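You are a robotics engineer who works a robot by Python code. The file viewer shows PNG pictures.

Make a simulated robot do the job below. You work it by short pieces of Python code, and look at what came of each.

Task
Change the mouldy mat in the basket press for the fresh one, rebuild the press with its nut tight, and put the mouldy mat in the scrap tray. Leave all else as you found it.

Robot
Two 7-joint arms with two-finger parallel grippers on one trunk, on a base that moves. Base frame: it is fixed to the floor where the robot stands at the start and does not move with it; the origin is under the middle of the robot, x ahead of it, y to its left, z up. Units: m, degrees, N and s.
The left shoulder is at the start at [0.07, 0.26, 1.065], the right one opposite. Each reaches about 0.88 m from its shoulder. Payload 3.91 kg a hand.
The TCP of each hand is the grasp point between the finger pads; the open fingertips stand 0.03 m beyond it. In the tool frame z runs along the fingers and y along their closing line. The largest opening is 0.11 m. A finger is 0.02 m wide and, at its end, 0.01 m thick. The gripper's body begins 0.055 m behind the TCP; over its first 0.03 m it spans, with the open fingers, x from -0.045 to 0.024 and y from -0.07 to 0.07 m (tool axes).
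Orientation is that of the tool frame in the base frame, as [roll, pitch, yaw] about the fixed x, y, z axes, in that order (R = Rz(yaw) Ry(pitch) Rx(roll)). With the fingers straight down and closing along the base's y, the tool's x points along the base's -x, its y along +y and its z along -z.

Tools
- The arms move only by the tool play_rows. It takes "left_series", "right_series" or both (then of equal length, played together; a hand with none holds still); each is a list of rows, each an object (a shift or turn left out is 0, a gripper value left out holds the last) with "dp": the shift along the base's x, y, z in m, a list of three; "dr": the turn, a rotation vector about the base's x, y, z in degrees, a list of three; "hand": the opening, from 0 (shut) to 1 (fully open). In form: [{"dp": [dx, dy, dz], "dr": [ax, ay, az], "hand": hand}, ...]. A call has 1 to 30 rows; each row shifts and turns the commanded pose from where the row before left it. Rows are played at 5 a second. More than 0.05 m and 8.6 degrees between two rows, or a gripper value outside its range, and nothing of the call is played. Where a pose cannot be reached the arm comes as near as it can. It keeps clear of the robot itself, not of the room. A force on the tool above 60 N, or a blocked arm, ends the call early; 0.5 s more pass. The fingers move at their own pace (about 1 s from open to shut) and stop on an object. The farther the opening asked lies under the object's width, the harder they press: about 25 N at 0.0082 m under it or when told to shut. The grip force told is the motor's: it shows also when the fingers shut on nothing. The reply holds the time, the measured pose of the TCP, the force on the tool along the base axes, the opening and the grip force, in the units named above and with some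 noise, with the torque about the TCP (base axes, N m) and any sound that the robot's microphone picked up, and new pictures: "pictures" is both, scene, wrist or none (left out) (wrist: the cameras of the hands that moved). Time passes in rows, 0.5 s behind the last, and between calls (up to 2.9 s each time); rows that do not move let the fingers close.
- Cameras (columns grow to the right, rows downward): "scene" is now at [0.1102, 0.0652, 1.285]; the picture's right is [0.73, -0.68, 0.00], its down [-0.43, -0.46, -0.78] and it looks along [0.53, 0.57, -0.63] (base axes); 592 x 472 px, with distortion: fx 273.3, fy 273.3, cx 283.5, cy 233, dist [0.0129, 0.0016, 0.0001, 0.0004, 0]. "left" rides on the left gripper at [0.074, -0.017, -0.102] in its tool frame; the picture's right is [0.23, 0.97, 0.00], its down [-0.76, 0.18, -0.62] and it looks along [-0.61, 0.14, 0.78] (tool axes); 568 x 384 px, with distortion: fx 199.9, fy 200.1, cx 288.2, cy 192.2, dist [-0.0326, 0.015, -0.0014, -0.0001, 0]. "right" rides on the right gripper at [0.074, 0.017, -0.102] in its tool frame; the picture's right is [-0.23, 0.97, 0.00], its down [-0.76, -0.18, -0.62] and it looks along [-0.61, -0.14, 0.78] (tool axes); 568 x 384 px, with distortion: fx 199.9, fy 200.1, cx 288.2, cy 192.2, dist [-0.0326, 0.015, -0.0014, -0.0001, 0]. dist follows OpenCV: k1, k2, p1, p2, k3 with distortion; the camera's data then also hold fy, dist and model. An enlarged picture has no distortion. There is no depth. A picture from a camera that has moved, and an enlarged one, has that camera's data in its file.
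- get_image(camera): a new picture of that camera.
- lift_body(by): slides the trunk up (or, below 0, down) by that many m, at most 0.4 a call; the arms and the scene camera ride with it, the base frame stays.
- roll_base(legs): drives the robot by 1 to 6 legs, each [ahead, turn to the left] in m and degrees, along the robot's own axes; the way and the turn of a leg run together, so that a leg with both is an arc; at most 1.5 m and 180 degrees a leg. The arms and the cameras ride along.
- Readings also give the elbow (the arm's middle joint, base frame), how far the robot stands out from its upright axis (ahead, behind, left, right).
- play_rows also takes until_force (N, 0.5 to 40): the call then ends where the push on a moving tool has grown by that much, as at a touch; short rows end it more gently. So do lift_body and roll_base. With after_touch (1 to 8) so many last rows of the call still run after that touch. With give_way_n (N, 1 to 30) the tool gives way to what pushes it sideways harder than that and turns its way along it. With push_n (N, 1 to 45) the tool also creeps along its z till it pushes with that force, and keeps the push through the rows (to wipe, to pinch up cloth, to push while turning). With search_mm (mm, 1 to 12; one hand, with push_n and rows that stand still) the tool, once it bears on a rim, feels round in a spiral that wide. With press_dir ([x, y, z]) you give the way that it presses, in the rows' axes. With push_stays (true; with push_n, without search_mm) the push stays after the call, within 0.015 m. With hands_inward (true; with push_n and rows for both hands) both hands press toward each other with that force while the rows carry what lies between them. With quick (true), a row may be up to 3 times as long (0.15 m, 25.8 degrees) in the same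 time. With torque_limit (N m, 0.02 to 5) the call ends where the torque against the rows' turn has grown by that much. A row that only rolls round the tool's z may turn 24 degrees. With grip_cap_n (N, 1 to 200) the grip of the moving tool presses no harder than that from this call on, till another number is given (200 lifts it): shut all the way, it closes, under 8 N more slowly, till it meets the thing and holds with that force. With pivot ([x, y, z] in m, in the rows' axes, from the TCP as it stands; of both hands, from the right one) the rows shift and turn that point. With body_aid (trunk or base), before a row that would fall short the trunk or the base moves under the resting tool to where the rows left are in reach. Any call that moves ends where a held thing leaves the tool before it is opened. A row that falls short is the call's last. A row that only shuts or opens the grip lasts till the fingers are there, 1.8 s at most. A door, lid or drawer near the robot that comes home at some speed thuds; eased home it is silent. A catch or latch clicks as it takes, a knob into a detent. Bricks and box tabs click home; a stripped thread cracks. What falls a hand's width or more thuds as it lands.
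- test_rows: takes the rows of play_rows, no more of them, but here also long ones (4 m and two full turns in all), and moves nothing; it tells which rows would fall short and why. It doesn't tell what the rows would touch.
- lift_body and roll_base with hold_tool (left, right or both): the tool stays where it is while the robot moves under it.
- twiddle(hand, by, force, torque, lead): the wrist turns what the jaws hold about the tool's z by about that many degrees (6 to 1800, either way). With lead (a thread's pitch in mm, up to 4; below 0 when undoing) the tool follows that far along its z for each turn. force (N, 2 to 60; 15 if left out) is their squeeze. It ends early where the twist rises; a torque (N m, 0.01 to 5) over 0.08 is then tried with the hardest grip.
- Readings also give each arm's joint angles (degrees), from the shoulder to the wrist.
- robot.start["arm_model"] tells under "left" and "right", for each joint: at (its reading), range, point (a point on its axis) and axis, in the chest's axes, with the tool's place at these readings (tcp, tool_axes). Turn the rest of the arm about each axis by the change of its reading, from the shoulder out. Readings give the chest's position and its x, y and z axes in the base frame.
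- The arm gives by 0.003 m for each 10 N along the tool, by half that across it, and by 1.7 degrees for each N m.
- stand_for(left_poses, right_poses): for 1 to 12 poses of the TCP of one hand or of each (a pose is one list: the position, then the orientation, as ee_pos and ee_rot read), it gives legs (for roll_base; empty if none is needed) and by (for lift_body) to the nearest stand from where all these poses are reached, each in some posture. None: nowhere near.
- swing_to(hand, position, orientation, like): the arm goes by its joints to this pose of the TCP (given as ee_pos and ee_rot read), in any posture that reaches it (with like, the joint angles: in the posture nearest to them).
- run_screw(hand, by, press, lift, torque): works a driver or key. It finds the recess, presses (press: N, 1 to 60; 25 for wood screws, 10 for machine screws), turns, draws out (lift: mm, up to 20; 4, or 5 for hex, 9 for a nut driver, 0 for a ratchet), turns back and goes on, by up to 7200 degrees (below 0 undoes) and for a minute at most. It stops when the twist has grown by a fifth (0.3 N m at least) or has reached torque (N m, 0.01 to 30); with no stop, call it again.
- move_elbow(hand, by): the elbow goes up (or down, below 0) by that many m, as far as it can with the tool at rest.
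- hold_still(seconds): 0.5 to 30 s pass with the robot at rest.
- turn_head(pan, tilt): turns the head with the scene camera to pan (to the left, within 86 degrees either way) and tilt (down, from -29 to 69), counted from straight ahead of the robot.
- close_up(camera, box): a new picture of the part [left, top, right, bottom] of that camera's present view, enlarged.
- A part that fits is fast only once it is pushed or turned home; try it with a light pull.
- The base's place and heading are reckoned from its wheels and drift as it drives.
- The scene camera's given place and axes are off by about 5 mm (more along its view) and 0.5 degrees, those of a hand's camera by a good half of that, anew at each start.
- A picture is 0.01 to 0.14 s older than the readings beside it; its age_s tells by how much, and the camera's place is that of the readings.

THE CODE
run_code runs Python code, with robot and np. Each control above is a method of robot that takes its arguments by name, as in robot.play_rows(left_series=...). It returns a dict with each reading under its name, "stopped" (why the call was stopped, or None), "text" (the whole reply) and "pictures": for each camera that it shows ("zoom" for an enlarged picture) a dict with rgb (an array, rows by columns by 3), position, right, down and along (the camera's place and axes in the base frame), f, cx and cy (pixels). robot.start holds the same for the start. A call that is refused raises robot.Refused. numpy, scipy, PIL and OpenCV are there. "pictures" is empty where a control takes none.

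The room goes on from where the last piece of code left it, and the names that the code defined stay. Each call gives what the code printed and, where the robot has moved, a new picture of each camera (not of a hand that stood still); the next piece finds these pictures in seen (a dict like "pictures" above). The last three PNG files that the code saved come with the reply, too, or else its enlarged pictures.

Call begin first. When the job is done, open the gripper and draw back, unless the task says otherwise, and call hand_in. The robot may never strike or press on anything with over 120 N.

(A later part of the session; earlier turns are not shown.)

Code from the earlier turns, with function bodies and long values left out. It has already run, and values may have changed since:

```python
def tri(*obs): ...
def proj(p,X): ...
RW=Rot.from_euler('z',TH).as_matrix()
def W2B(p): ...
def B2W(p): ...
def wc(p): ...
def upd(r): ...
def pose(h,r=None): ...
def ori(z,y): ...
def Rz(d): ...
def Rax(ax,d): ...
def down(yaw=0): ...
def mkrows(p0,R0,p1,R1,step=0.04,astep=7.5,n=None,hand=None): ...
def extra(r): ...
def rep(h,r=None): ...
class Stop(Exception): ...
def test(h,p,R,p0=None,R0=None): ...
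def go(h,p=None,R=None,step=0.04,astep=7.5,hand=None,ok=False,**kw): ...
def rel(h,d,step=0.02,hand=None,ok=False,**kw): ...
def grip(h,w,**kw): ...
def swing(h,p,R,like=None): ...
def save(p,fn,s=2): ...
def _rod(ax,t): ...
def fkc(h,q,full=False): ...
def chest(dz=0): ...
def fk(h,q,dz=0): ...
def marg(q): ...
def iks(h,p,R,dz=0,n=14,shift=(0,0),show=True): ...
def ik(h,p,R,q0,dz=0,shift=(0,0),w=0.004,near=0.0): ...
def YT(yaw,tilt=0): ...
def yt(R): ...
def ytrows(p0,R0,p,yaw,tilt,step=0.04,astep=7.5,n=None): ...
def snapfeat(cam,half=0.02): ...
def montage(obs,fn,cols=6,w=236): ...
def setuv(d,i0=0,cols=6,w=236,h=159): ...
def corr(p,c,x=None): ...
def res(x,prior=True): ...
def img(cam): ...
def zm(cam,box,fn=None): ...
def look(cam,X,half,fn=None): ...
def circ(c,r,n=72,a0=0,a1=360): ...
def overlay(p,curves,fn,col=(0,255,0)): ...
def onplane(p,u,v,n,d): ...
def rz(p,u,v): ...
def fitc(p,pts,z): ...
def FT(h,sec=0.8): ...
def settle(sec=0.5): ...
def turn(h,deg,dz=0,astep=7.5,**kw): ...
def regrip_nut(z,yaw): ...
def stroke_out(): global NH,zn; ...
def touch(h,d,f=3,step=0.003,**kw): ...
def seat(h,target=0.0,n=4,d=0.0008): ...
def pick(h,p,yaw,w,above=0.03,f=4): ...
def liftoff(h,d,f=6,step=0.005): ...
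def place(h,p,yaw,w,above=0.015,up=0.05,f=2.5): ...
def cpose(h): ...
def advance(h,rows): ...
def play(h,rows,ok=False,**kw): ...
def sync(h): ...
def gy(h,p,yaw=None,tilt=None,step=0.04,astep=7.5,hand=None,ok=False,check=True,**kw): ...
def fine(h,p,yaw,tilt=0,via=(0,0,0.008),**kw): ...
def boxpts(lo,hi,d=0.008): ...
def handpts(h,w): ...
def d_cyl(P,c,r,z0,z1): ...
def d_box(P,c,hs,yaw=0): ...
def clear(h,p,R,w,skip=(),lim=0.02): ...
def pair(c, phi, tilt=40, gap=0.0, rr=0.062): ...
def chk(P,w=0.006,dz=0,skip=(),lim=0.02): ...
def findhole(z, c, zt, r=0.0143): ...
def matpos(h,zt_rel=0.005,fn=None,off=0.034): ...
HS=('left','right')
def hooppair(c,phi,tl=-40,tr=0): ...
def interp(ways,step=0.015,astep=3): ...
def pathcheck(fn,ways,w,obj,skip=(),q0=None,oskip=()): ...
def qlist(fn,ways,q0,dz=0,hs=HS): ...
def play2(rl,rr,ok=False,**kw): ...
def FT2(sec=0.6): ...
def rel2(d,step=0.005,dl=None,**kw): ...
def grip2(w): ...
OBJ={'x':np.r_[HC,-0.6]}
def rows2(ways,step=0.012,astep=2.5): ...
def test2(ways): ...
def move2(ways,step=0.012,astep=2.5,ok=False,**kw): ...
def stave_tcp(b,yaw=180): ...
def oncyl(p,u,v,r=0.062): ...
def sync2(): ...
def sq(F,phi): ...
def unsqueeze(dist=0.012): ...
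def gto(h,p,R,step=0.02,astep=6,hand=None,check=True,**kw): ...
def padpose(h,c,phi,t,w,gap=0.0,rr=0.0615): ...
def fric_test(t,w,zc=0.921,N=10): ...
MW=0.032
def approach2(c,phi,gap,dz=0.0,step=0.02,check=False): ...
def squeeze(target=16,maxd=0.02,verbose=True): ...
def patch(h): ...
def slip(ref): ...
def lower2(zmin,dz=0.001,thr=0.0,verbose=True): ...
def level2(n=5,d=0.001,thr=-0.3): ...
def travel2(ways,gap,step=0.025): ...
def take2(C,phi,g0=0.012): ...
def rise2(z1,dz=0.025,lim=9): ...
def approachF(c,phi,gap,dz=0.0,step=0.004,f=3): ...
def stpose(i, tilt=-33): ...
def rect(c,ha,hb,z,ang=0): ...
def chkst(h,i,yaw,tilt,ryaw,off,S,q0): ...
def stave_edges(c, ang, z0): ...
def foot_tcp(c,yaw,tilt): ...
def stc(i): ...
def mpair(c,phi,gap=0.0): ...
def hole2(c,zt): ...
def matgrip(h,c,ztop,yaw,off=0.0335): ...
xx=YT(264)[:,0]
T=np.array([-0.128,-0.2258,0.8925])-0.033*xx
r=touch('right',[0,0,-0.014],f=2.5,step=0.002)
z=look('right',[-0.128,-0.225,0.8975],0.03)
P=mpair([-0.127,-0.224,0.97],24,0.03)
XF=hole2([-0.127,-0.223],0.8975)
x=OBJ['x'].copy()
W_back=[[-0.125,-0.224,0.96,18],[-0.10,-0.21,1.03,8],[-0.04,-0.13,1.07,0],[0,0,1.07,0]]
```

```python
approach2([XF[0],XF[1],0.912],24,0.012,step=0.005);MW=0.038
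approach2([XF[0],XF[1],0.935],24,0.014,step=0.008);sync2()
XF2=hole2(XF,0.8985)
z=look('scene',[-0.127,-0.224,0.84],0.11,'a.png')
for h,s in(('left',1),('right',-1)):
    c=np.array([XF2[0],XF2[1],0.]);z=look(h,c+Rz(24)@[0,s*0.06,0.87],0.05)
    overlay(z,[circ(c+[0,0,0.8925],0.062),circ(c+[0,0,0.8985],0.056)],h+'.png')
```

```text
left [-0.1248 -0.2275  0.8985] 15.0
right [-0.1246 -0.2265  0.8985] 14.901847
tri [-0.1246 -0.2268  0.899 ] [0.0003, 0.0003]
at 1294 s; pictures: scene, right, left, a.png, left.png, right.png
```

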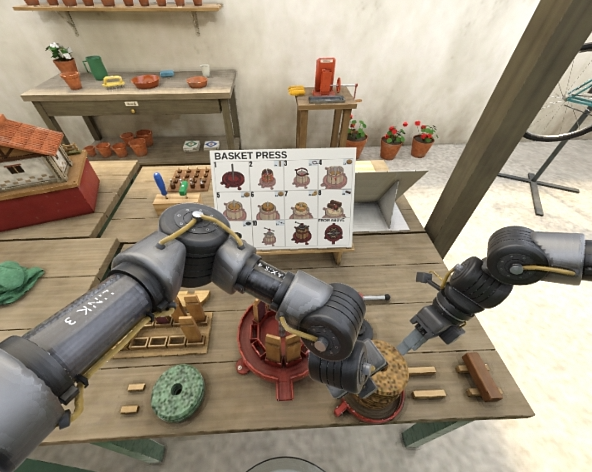

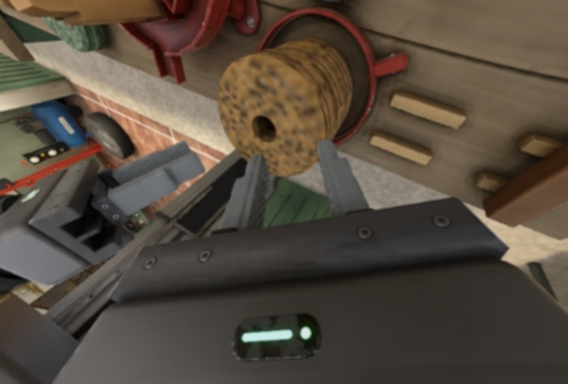

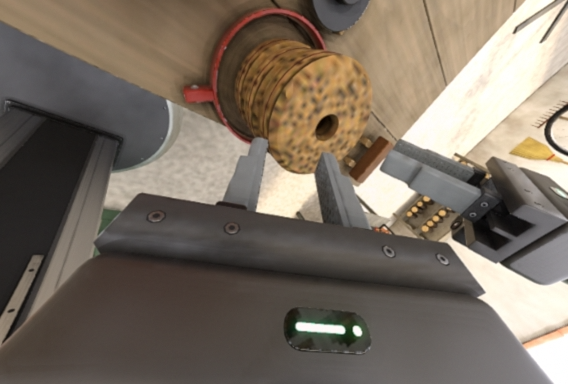

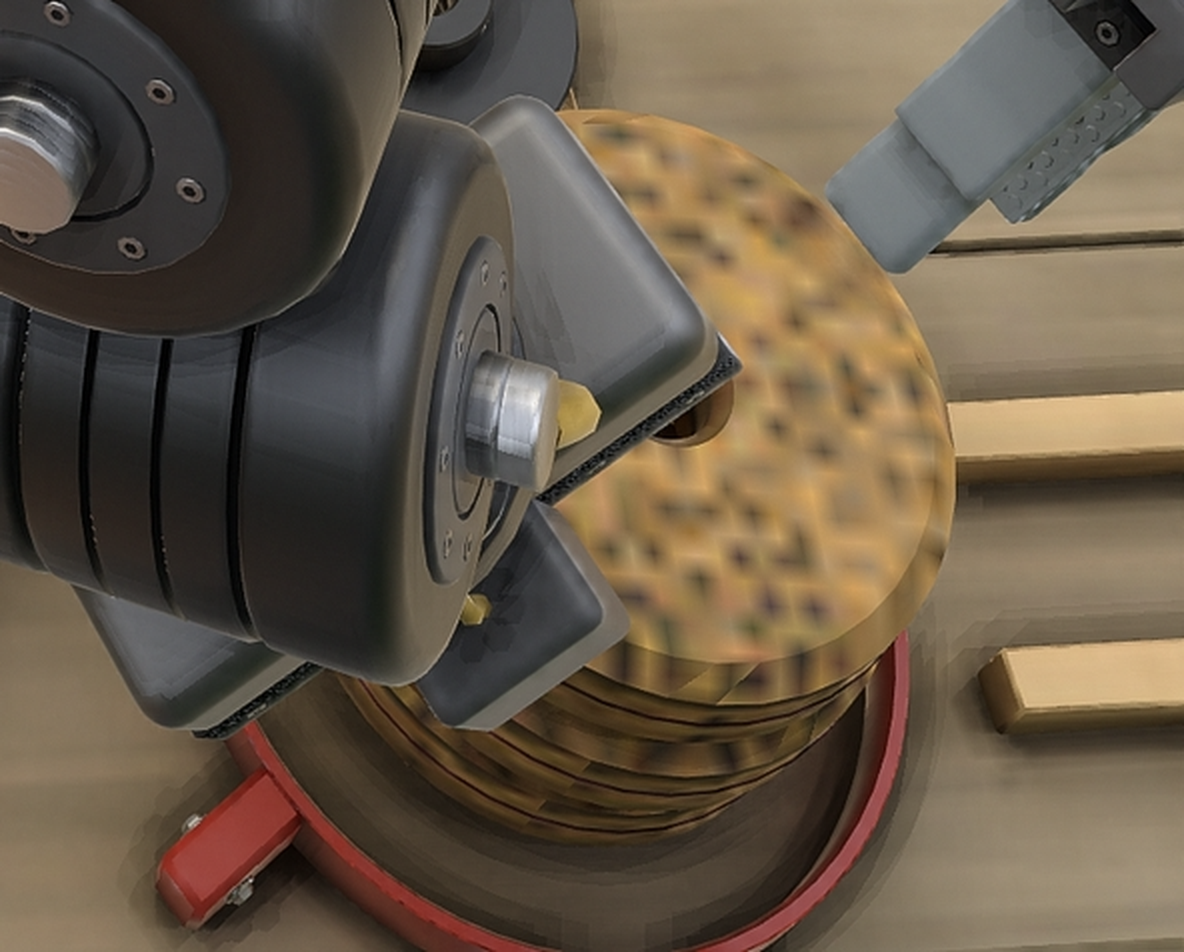

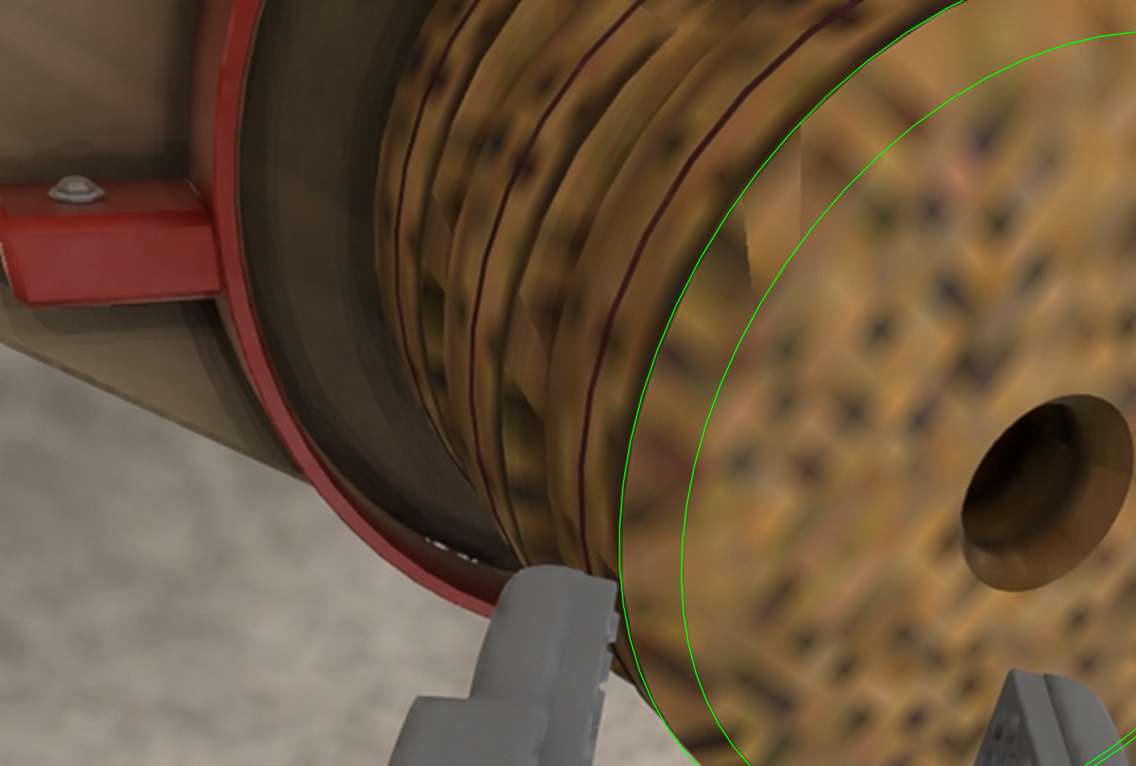

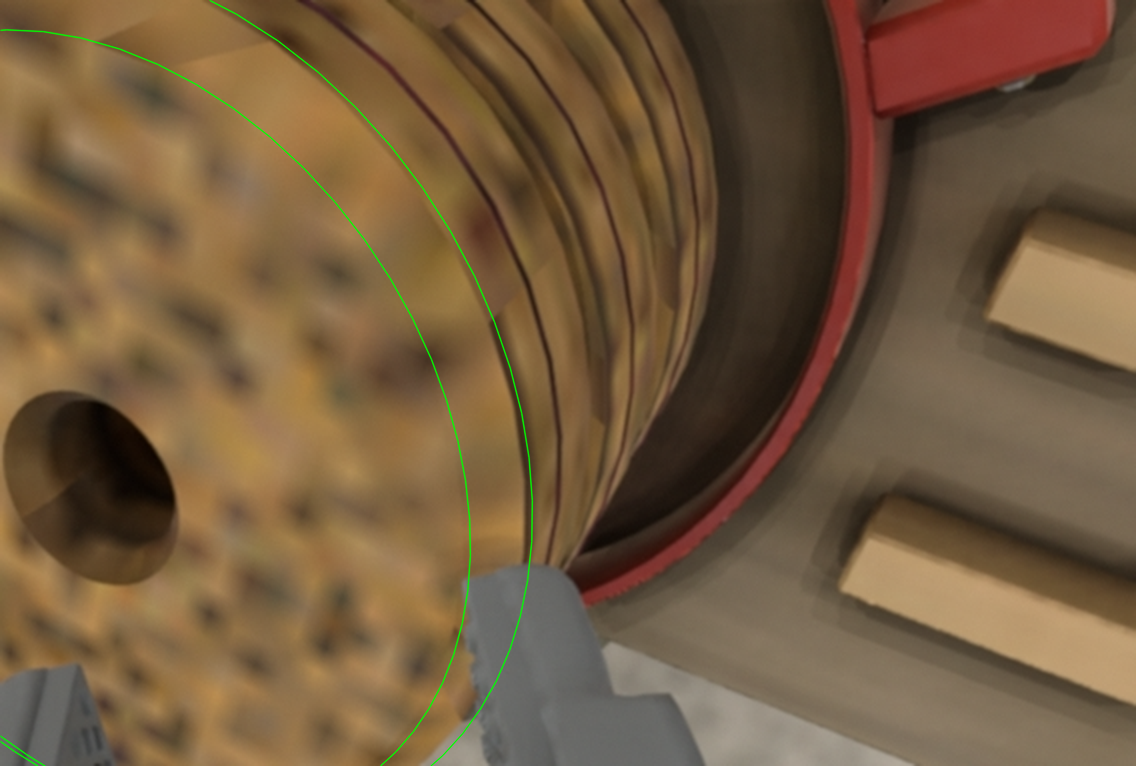

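```python
take2([XF2[0],XF2[1],0.884],24)
rep('left');rep('right')
x=OBJ['x'].copy();x[2]+=0.006;move2([x],step=0.002);F=FT2();print(F);rep('left');rep('right')
if min(sq(F,24))<12: raise Stop('slipping')
x[2]+=0.012;move2([x],step=0.004);print(FT2());print(FT2(4))
print(test2(W_back))
```

```text
[array([-0.1, -0.7, -0.1]), array([-0.2,  0.2, -0.5])]
[array([0.3, 0.1, 0.4]), array([-0.2, -0. , -0.7])]
squeezed 11.5 mm [array([-7.5, 15.2,  3.6]), array([  5.6, -14. ,   0.3])]
left p [-0.1507 -0.1772  0.9216] z [ 0.173 -0.394 -0.903] y [ 0.363 -0.826  0.431] F [-7.5 15.2  3.6] T [0.62 0.3  0.07] open 0.0412 grip 7.4 q [71.2, -15.5, -112.6, 93.0, -51.6, -35.8, 35.4]
right p [-0.105  -0.2811  0.9205] z [-0.174  0.399 -0.9  ] y [ 0.359 -0.826 -0.435] F [  5.6 -14.    0.3] T [-0.5  -0.23 -0.06] open 0.041 grip 6.3 q [77.7, 50.7, -114.9, 106.5, -47.2, 6.4, -64.2]
[array([-5.7, 13.6, -2.4]), array([  5.8, -13.4,  -1.6])]
left p [-0.1519 -0.1774  0.9237] z [ 0.174 -0.399 -0.9  ] y [ 0.364 -0.823  0.435] F [-5.7 13.6 -2.4] T [0.46 0.2  0.03] open 0.0413 grip 7.4 q [71.6, -15.2, -112.2, 93.6, -51.9, -35.8, 35.7]
right p [-0.1062 -0.2816  0.9252] z [-0.176  0.393 -0.903] y [ 0.361 -0.827 -0.431] F [  5.8 -13.4  -1.6] T [-0.49 -0.17 -0.11] open 0.0412 grip 6.8 q [78.2, 51.0, -114.8, 107.4, -47.9, 6.2, -63.7]
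[array([0.7, 1.2, 3.2]), array([-0.3,  0. , -0.4])]
[array([-0.6,  0. ,  2.2]), array([ 0.6, -0.4, -0.3])]
every row is in reach
at 1315 s; pictures: scene, right, left
```

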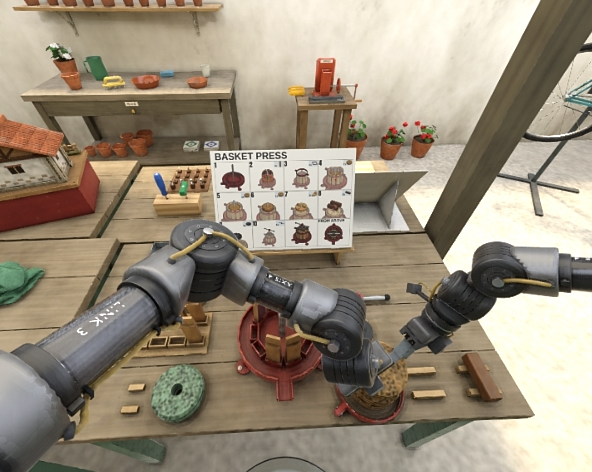

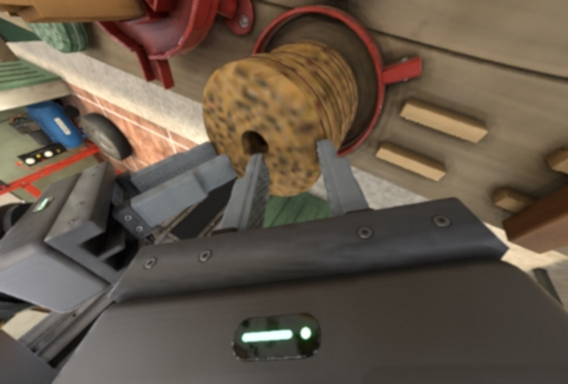

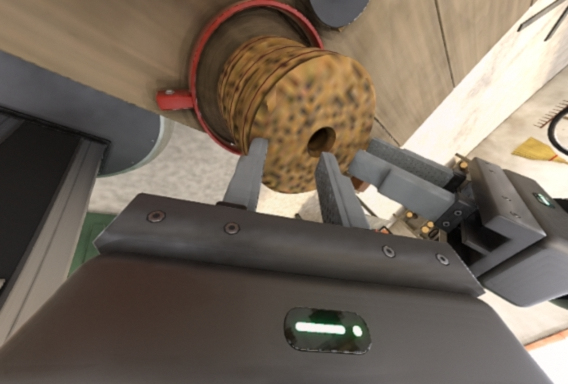

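```python
rel2(np.array([0,0,0.008]),step=0.004)
approach2([XF2[0],XF2[1],0.935],24,0.014,step=0.008);sync2()
XF3=hole2(XF2,0.8985)
```

```text
left [-0.1256 -0.2246  0.8985] 15.0
right [-0.1258 -0.2244  0.8985] 14.87417
tri [-0.1256 -0.2244  0.8987] [0.0, 0.0]
at 1318 s; pictures: scene, right, left, 1935_zoom.png, 1937_zoom.png
```

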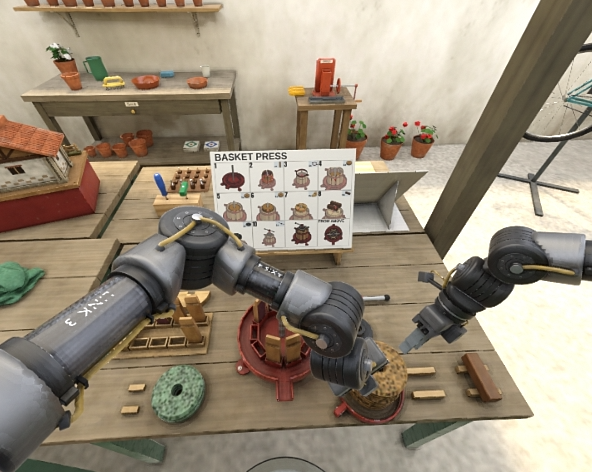

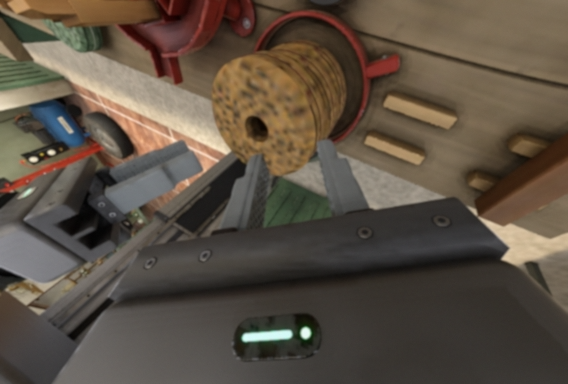

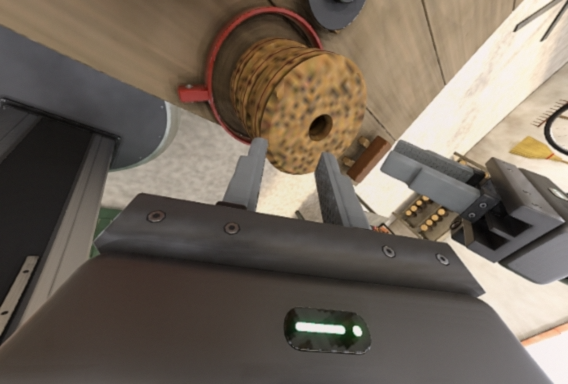

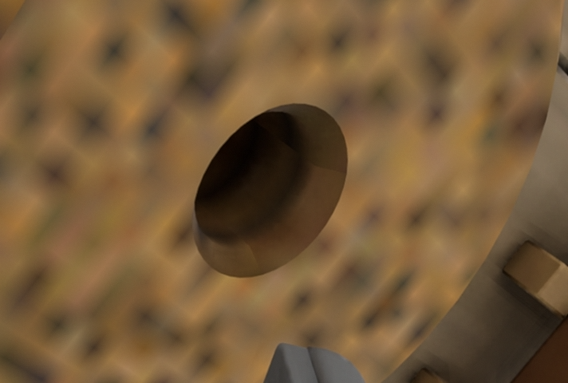

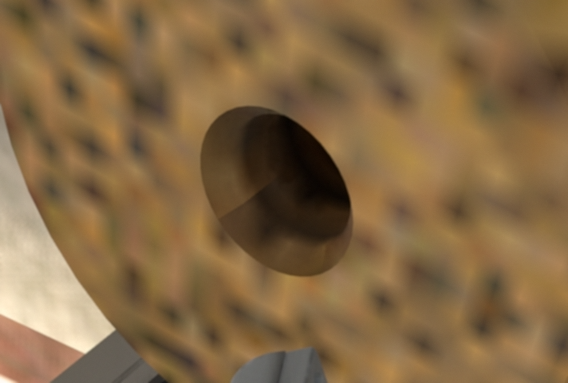

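```python
def ftest(C,phi,n=5,target=16):
    approach2(C,phi,0.012,dz=0.012,step=0.008);sync2()
    approach2(C,phi,0.010,step=0.005);sync2()
    approach2(C,phi,0.005,step=0.003);sync2()
    approach2(C,phi,0.004,step=0.003);sync2()
    OBJ['x']=np.array([*C,phi],float)
    tot=squeeze(target)
    for i in range(n):
        x=OBJ['x'].copy();x[2]-=0.001;move2([x]);r=settle(1.0)
        o=[]
        for h in HS:
            F=Rz(-phi)@RW.T@np.array(r[h+'_contact_force']);T=Rz(-phi)@RW.T@np.array(r[h+'_ft_torque'])
            o.append((F.round(1).tolist(),round(float(T[2]),2),round(float(pose(h)[0][2]),4)))
        print('  ',o)
    unsqueeze(tot+0.004)
    approach2(C,phi,0.012,dz=0.012,step=0.008)
MW=0.044
ftest([XF3[0],XF3[1],0.886],24)
```

```text
squeezed 12.5 mm [array([-8.5, 15.8,  3.8]), array([  6.6, -16. ,   0. ])]
   [([-1.7, 17.7, 6.4], 0.11, 0.9231), ([1.1, -15.8, 1.7], -0.06, 0.923)]
   [([-0.2, 17.8, 6.3], 0.11, 0.922), ([0.7, -15.4, 4.6], -0.11, 0.9229)]
   [([-1.0, 17.6, 6.1], 0.09, 0.9213), ([0.0, -16.6, 6.5], -0.1, 0.9228)]
   [([0.0, 17.5, 6.0], 0.08, 0.9212), ([-0.1, -17.8, 6.6], -0.1, 0.9202)]
   [([-1.0, 17.5, 4.4], 0.11, 0.9198), ([-0.4, -17.6, 6.4], -0.11, 0.9202)]
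at 1343 s; pictures: scene, right, left
```

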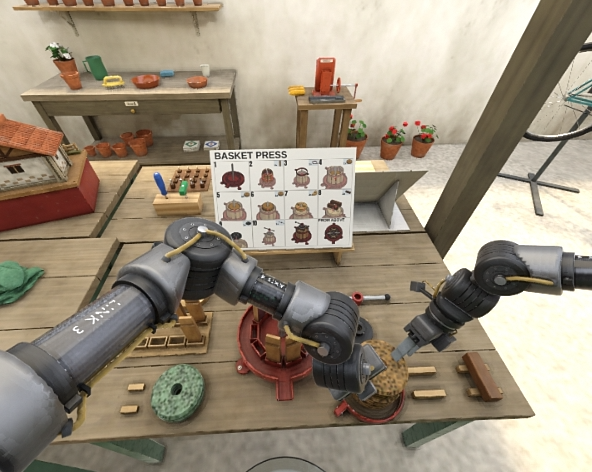

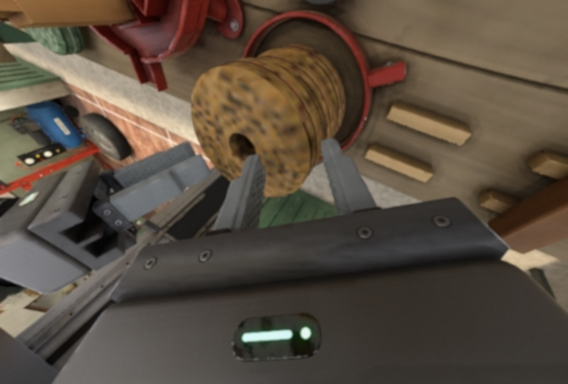

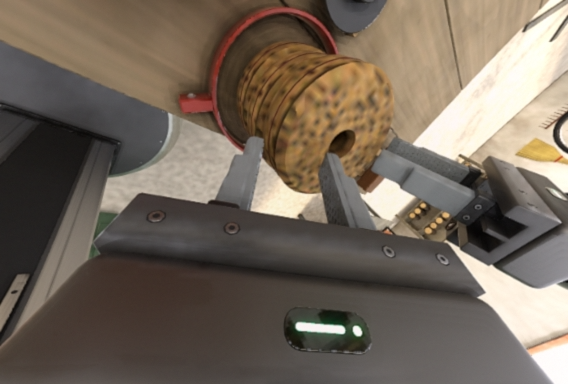

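```python
approach2([XF3[0],XF3[1],0.935],24,0.014,step=0.008);sync2()
XF4=hole2(XF3,0.8985)
def log2(phi,sec=0.8):
    r=settle(sec);o=[]
    for h in HS:
        F=Rz(-phi)@RW.T@np.array(r[h+'_contact_force']);T=Rz(-phi)@RW.T@np.array(r[h+'_ft_torque'])
        o.append((F.round(1).tolist(),round(float(T[2]),2),round(float(pose(h)[0][2]),4),r[h+'_opening']))
    return o
MW=0.038
take2([XF4[0],XF4[1],0.884],24)
ref={h:patch(h) for h in HS}
for i in range(8):
    x=OBJ['x'].copy();x[2]+=0.001;move2([x]);print(log2(24),slip(ref))
for i in range(3): print(log2(24,2),slip(ref))
for h,s in(('left',1),('right',-1)):
    z=look(h,OBJ['x'][:3]+Rz(24)@[0,s*0.064,0],0.035,h+'.png')
```

```text
left [-0.1234 -0.2264  0.8985] 15.0
right [-0.1256 -0.2252  0.8985] 14.859655
tri [-0.1239 -0.2258  0.8997] [0.0007, 0.0007]
[array([ 0. ,  1.3, -0.1]), array([-0. , -0.6,  0.3])]
[array([0.5, 0.5, 0.7]), array([ 0. ,  0.1, -0.2])]
squeezed 10.7 mm [array([-6.7, 15. ,  3.8]), array([  6.3, -13.3,   0.5])]
[([-0.6, 16.2, 1.1], 0.02, 0.9207, 0.0411), ([0.0, -14.7, -1.8], -0.09, 0.9208, 0.041)] [(0.0, 0.1, 1.0), (0.3, -0.1, 0.99)]
[([-0.1, 15.7, -1.9], 0.05, 0.9202, 0.0414), ([1.0, -15.7, -2.3], -0.06, 0.919, 0.0414)] [(-0.2, 0.1, 1.0), (0.1, -0.2, 0.99)]
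[([-0.7, 15.0, -1.6], 0.06, 0.9213, 0.0416), ([0.8, -14.3, -2.2], -0.06, 0.9216, 0.0414)] [(0.0, 0.2, 1.0), (0.2, -0.2, 0.99)]
[([-0.7, 15.0, -0.9], 0.05, 0.9223, 0.0416), ([0.3, -14.9, -1.2], -0.09, 0.9224, 0.0414)] [(0.1, 0.3, 1.0), (0.1, -0.3, 0.99)]
[([0.2, 14.9, -2.2], 0.03, 0.9232, 0.0413), ([-0.3, -14.9, -1.5], -0.08, 0.9231, 0.0412)] [(-0.1, 0.2, 1.0), (0.1, -0.2, 0.99)]
[([-0.5, 15.0, -2.3], 0.01, 0.9242, 0.0415), ([1.9, -15.6, -1.2], -0.07, 0.923, 0.0409)] [(0.0, 0.1, 1.0), (0.1, 0.0, 0.99)]
[([-0.9, 14.8, -1.4], 0.02, 0.9259, 0.0414), ([1.3, -14.2, -1.7], -0.11, 0.925, 0.0411)] [(0.0, 0.1, 1.0), (-0.1, -0.1, 0.99)]
[([-0.9, 14.9, -1.9], 0.04, 0.9252, 0.0414), ([0.7, -15.2, -2.0], -0.09, 0.9277, 0.0411)] [(0.0, 0.2, 1.0), (-0.1, -0.1, 0.99)]
[([0.4, 14.3, -2.3], 0.03, 0.9252, 0.0414), ([1.7, -14.6, -1.6], -0.08, 0.9277, 0.0411)] [(0.0, 0.2, 1.0), (-0.1, -0.1, 0.99)]
[([-0.5, 14.8, -2.8], 0.03, 0.9252, 0.0414), ([0.4, -14.9, -1.5], -0.07, 0.9277, 0.0411)] [(0.0, 0.2, 1.0), (-0.1, -0.2, 0.99)]
[([-0.9, 14.5, -1.8], 0.05, 0.9252, 0.0414), ([0.9, -15.2, -1.7], -0.09, 0.9277, 0.0411)] [(0.0, 0.2, 1.0), (-0.1, -0.1, 0.99)]
at 1375 s; pictures: scene, right, left, left.png, right.png
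```

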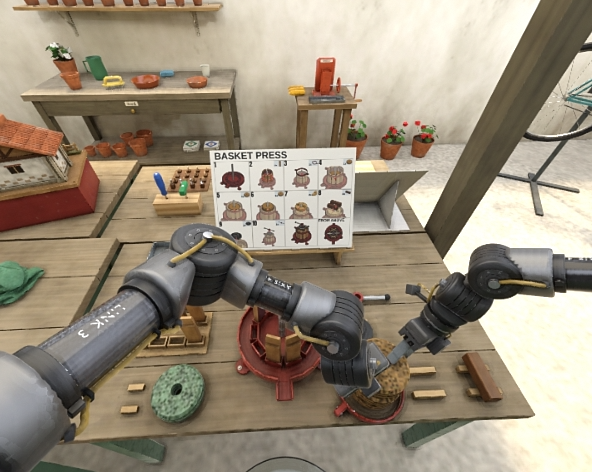

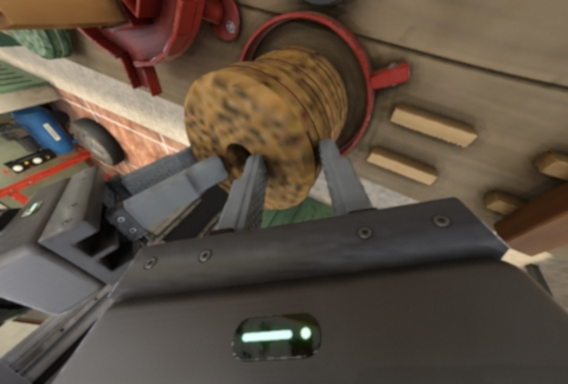

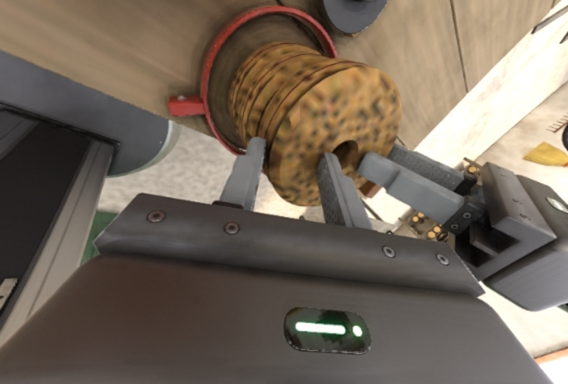

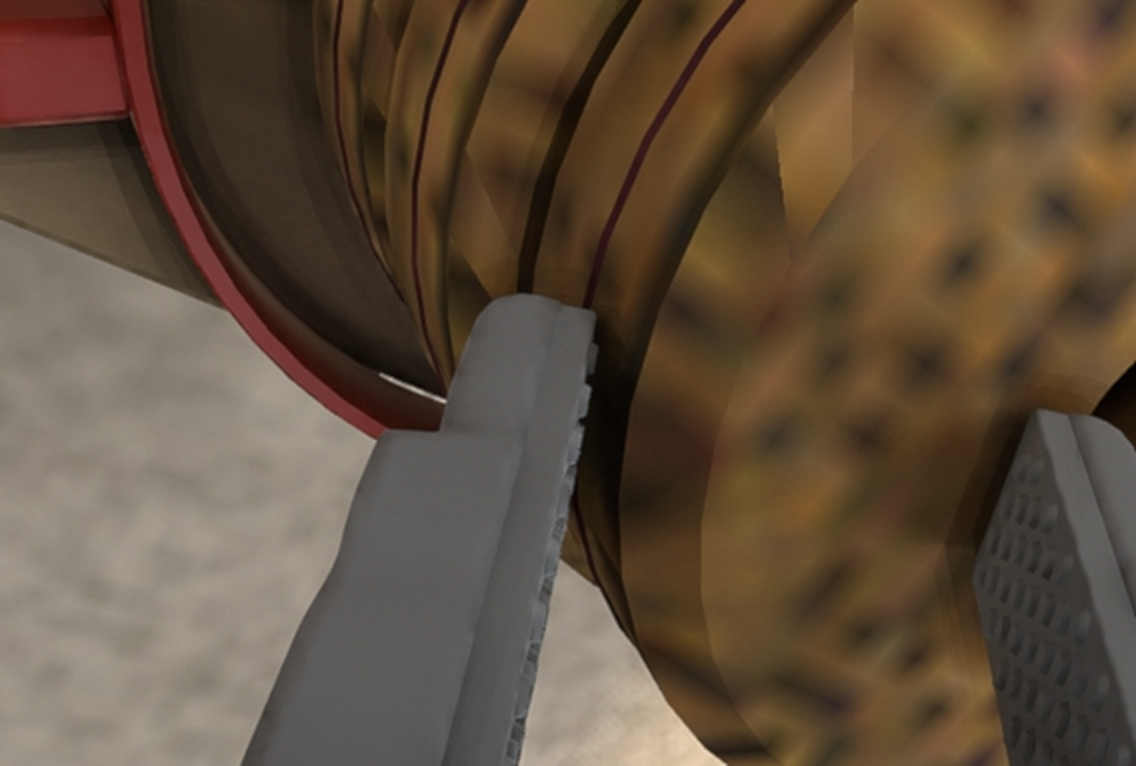

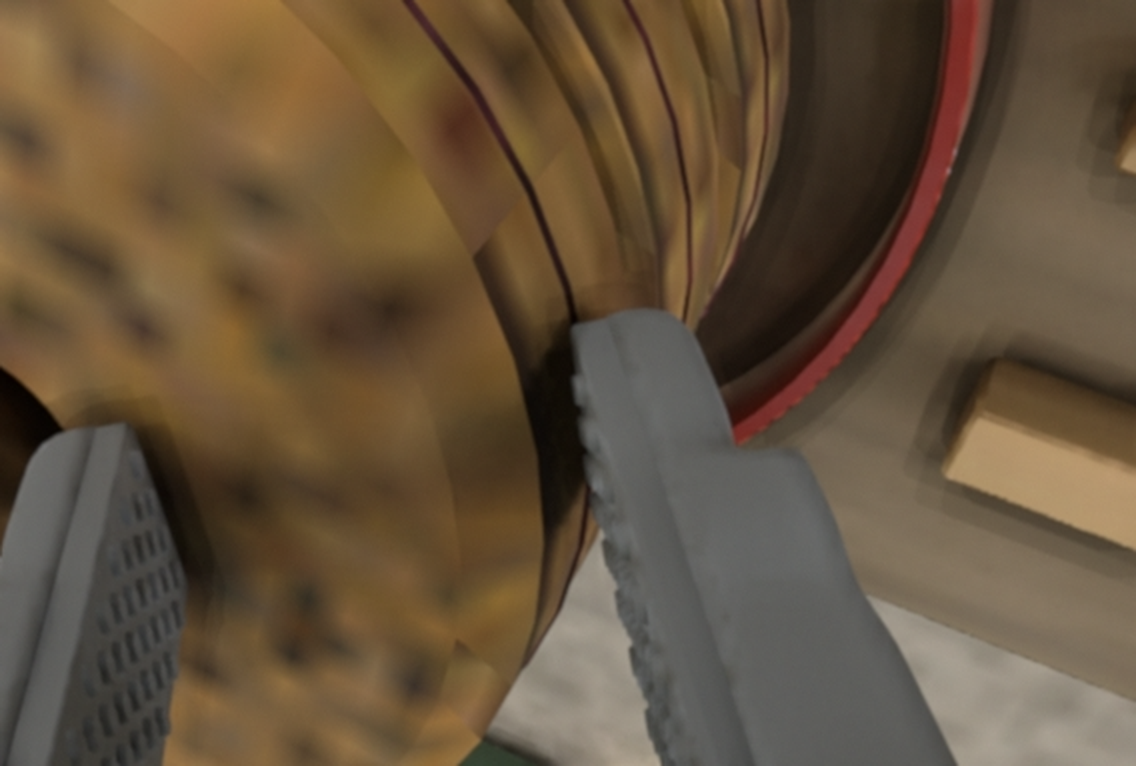

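```python
squeeze(20);print(log2(24),slip(ref))
x0=OBJ['x'].copy()
for d,st in(([0,0,0.008,0],0.004),([0,0,0,0],0.004),([0,0,0.012,0],0.006),([0,0,0,0],0.006),([0.008,0.008,0.004,-2],0.008),([0,0,0,0],0.008)):
    move2([x0+d],step=st);l=log2(24,.5);print(d,l,slip(ref))
    if l[0][0][1]<10: break
print(chest(0)[0])
```

```text
squeezed 3.3 mm [array([-8.4, 18.3, -1.1]), array([  8.8, -18.9,  -2. ])]
[([-0.4, 21.4, -0.9], 0.04, 0.9258, 0.0422), ([0.2, -20.2, -2.2], -0.11, 0.928, 0.0421)] [(-0.9, 0.1, 0.99), (0.7, -0.2, 0.97)]
[0, 0, 0.008, 0] [([-1.0, 21.3, -2.8], 0.05, 0.9333, 0.0425), ([0.6, -21.3, -1.2], -0.12, 0.9353, 0.0425)] [(-0.9, -0.1, 0.99), (0.6, -0.2, 0.97)]
[0, 0, 0, 0] [([-0.1, 19.3, -1.9], 0.02, 0.926, 0.0421), ([0.4, -19.9, -2.0], -0.09, 0.9268, 0.042)] [(-0.8, 0.0, 0.99), (0.6, -0.1, 0.97)]
[0, 0, 0.012, 0] [([-1.1, 21.6, -1.0], 0.01, 0.9372, 0.0423), ([0.8, -20.4, -1.9], -0.11, 0.9379, 0.0422)] [(-0.8, -0.2, 0.99), (0.6, -0.1, 0.98)]
[0, 0, 0, 0] [([-0.9, 19.8, -2.9], 0.03, 0.9257, 0.0422), ([1.5, -20.4, -1.3], -0.08, 0.9283, 0.0421)] [(-0.9, -0.1, 0.99), (0.4, -0.1, 0.97)]
[0.008, 0.008, 0.004, -2] [([0.3, 21.0, -1.9], 0.01, 0.9306, 0.0426), ([0.3, -20.7, -1.4], -0.12, 0.9297, 0.0422)] [(-0.8, 0.3, 0.99), (0.9, -0.3, 0.98)]
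[0, 0, 0, 0] [([-0.6, 19.9, -1.6], 0.09, 0.9254, 0.0419), ([1.1, -20.5, -2.2], -0.14, 0.9264, 0.0421)] [(-0.9, 0.0, 0.99), (0.4, -0.1, 0.98)]
[-0.4852  0.0114  1.3551]
at 1387 s; pictures: scene, 2079_zoom.png, 2082_zoom.png, 2083_zoom.png
```

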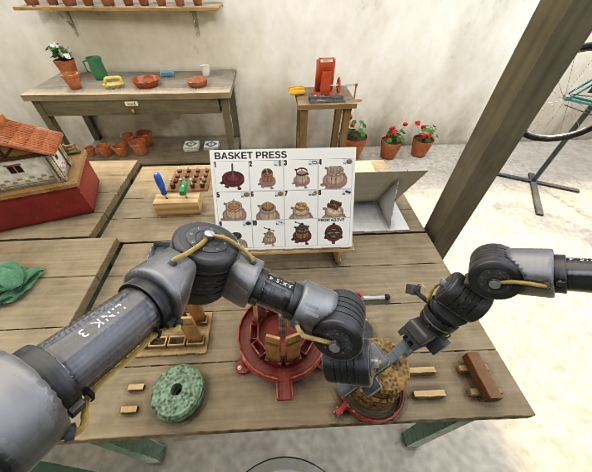

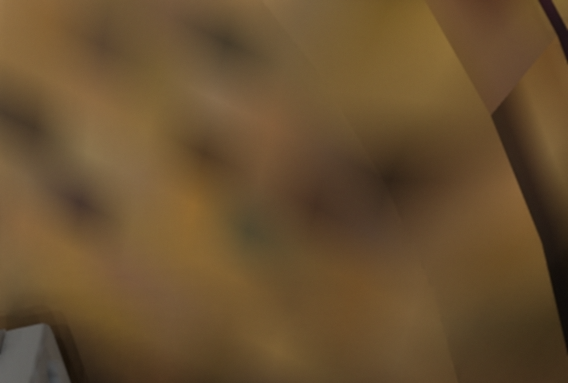

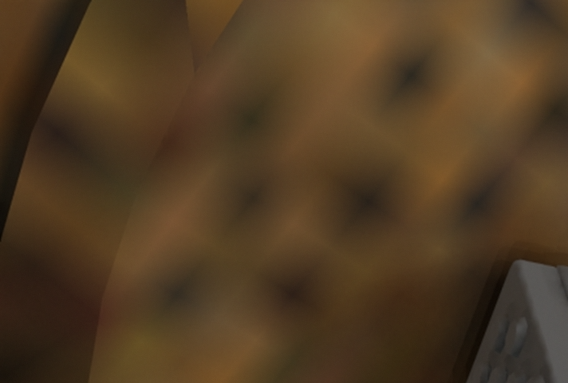

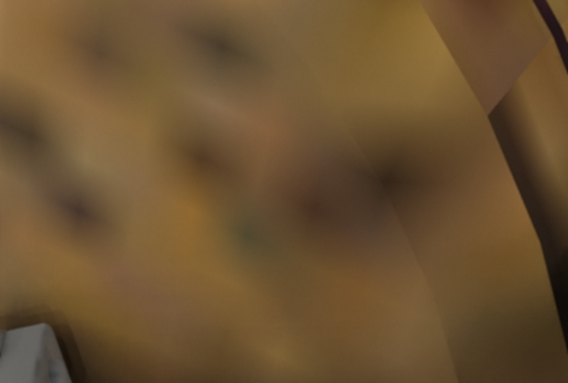

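```python
def carry2(ways,step=0.006,ref=None):
    for w in ways:
        move2([w],step=step,astep=1.5);l=log2(w[3],.5);print(np.round(w,3),l,slip(ref) if ref else '')
        m=(l[0][0][1]-l[1][0][1])/2
        if m<10: raise Stop('lost')
        if m<18: squeeze(20)
carry2([[-0.125,-0.224,0.93,22],[-0.125,-0.224,0.975,17],[-0.10,-0.21,1.02,8],[-0.04,-0.13,1.065,0],[0,0,1.065,0]],ref=ref)
XH=hole2([0,0],1.079)
z=look('scene',[0,0,1.04],0.09,'a.png')
```

```text
[-0.125 -0.224  0.93  22.   ] [([-1.0, 20.8, -2.1], 0.09, 0.9649, 0.0424), ([0.6, -21.2, -2.0], -0.09, 0.964, 0.0418)] [(-1.0, -0.3, 0.99), (0.4, 0.1, 0.98)]
[-0.125 -0.224  0.975 17.   ] [([0.2, 20.9, -1.7], 0.02, 1.0081, 0.0424), ([1.3, -20.4, -2.1], -0.09, 1.0082, 0.0418)] [(-0.8, 0.0, 0.99), (0.6, 0.2, 0.98)]
[-0.1  -0.21  1.02  8.  ] [([-0.2, 21.0, -1.7], 0.06, 1.0534, 0.0426), ([0.7, -20.9, -1.9], -0.08, 1.0533, 0.0422)] [(-0.5, -0.2, 0.98), (0.9, 0.4, 0.94)]
[-0.04  -0.13   1.065  0.   ] [([-0.0, 20.4, -2.2], 0.02, 1.0986, 0.0424), ([1.5, -20.5, -2.3], -0.07, 1.0987, 0.0419)] [(-0.3, 0.4, 0.99), (1.2, -0.1, 0.94)]
[0.    0.    1.065 0.   ] [([-1.0, 18.8, -1.4], 0.06, 1.0997, 0.042), ([1.1, -19.4, -2.4], -0.11, 1.0988, 0.0417)] [(-0.3, 0.3, 0.99), (0.7, -0.1, 0.98)]
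left [0.0028 0.0004 1.079 ] 6.741256
right [ 0.0012 -0.0022  1.079 ] 8.189787
tri [ 0.0012 -0.0013  1.0778] [0.0007, 0.0007]
at 1404 s; pictures: scene, right, left, a.png
```

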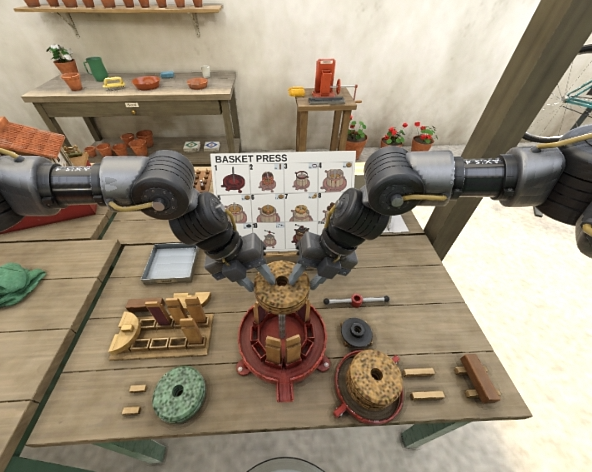

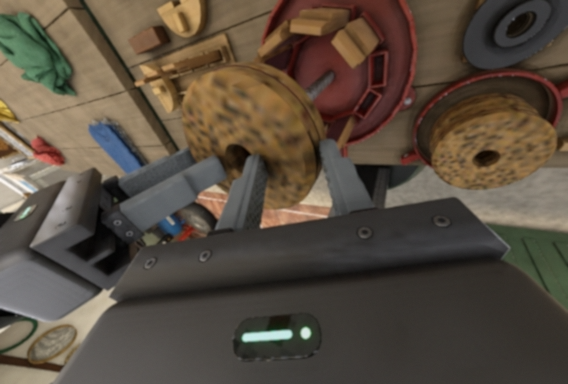

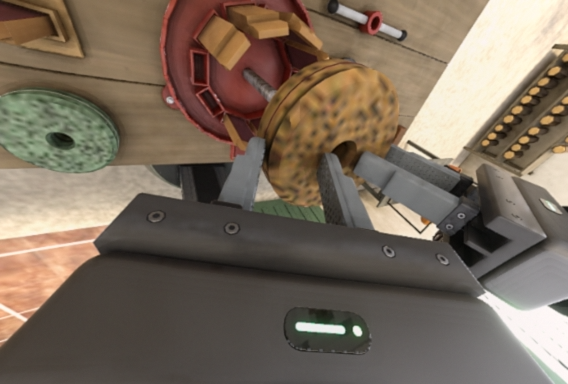

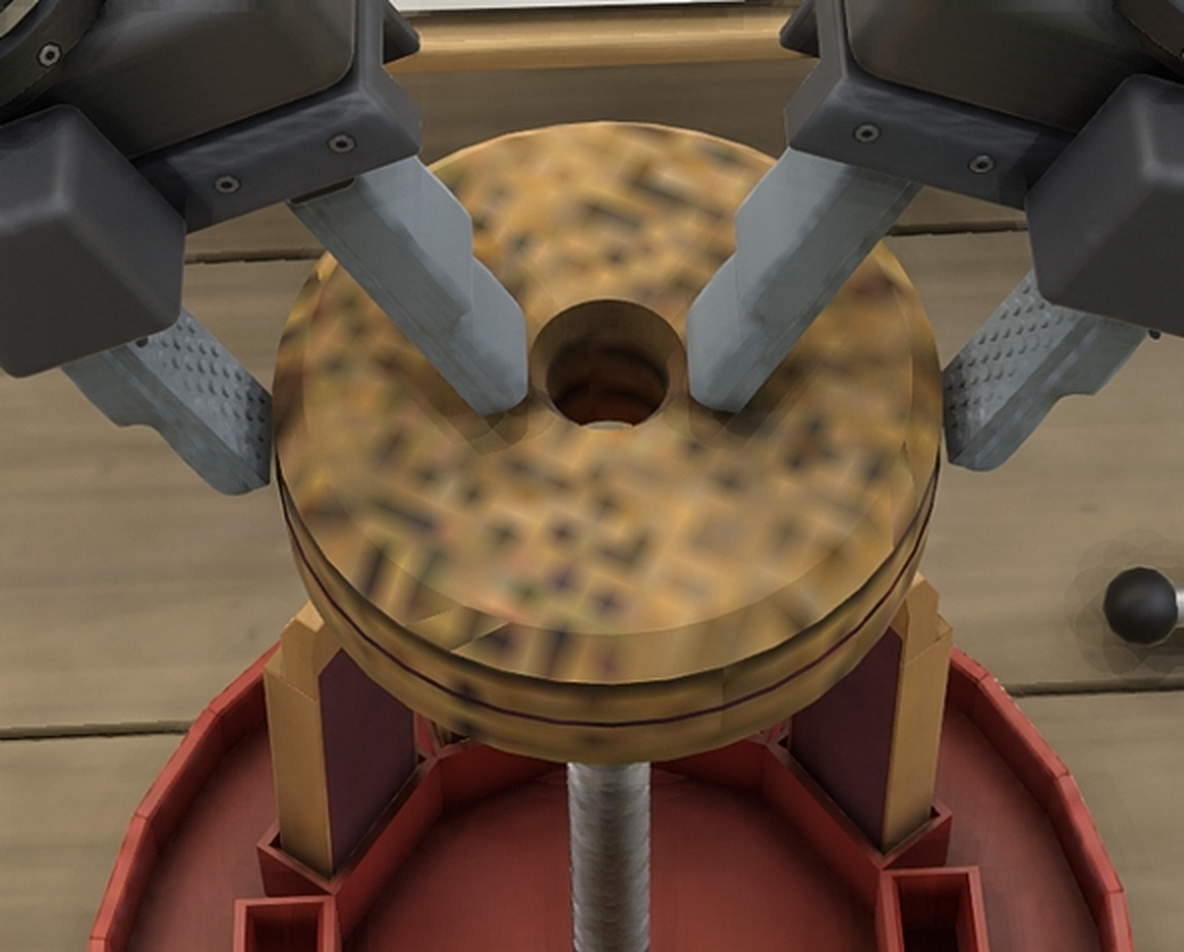

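```python
c=np.array([XH[0],XH[1],0]);overlay(z,[circ(c+[0,0,1.078],0.056),circ(c+[0,0,1.072],0.062),circ(c+[0,0,1.078],0.0143),circ([0,0,1.025],0.0065)],'a.png')
def sink2(z1,dz,lim=4.0,center=True):
    while OBJ['x'][2]-z1>1e-4:
        x=OBJ['x'].copy();x[2]-=min(x[2]-z1,dz);move2([x],step=0.004)
        F=FT2(.5);S=F[0]+F[1];print(OBJ['x'][:3].round(4),F,S.round(1))
        if S[2]+3.8>lim or sum(sq(F,x[3]))/2<10: raise Stop('force')
        if center and np.hypot(*S[:2])>2.5:
            x[:2]+=S[:2]/np.hypot(*S[:2])*0.0006;move2([x])
move2([[-0.001,0.001,1.056,0]],step=0.003)
sink2(1.036,0.004)
z=look('scene',[0,0,1.04],0.09,'b.png')
```

```text
[-0.001  0.001  1.052] [array([-0.6, 19.5, -1.3]), array([  0.6, -18.7,  -2.5])] [ 0.   0.8 -3.8]
[-0.001  0.001  1.048] [array([ 0.6, 18.5, -2.2]), array([  1.1, -18. ,  -1.8])] [ 1.7  0.5 -4. ]
[-0.001  0.001  1.044] [array([-1. , 19.4, -1. ]), array([  0.1, -19.1,  -2.5])] [-0.9  0.3 -3.5]
[-0.001  0.001  1.04 ] [array([-0.5, 19.5, -1.4]), array([  1. , -18.8,  -2.2])] [ 0.5  0.7 -3.6]
[-0.001  0.001  1.036] [array([-0.4, 19.2, -2. ]), array([  1.5, -18.6,  -2.3])] [ 1.1  0.6 -4.3]
at 1411 s; pictures: scene, right, left, a.png, b.png
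```

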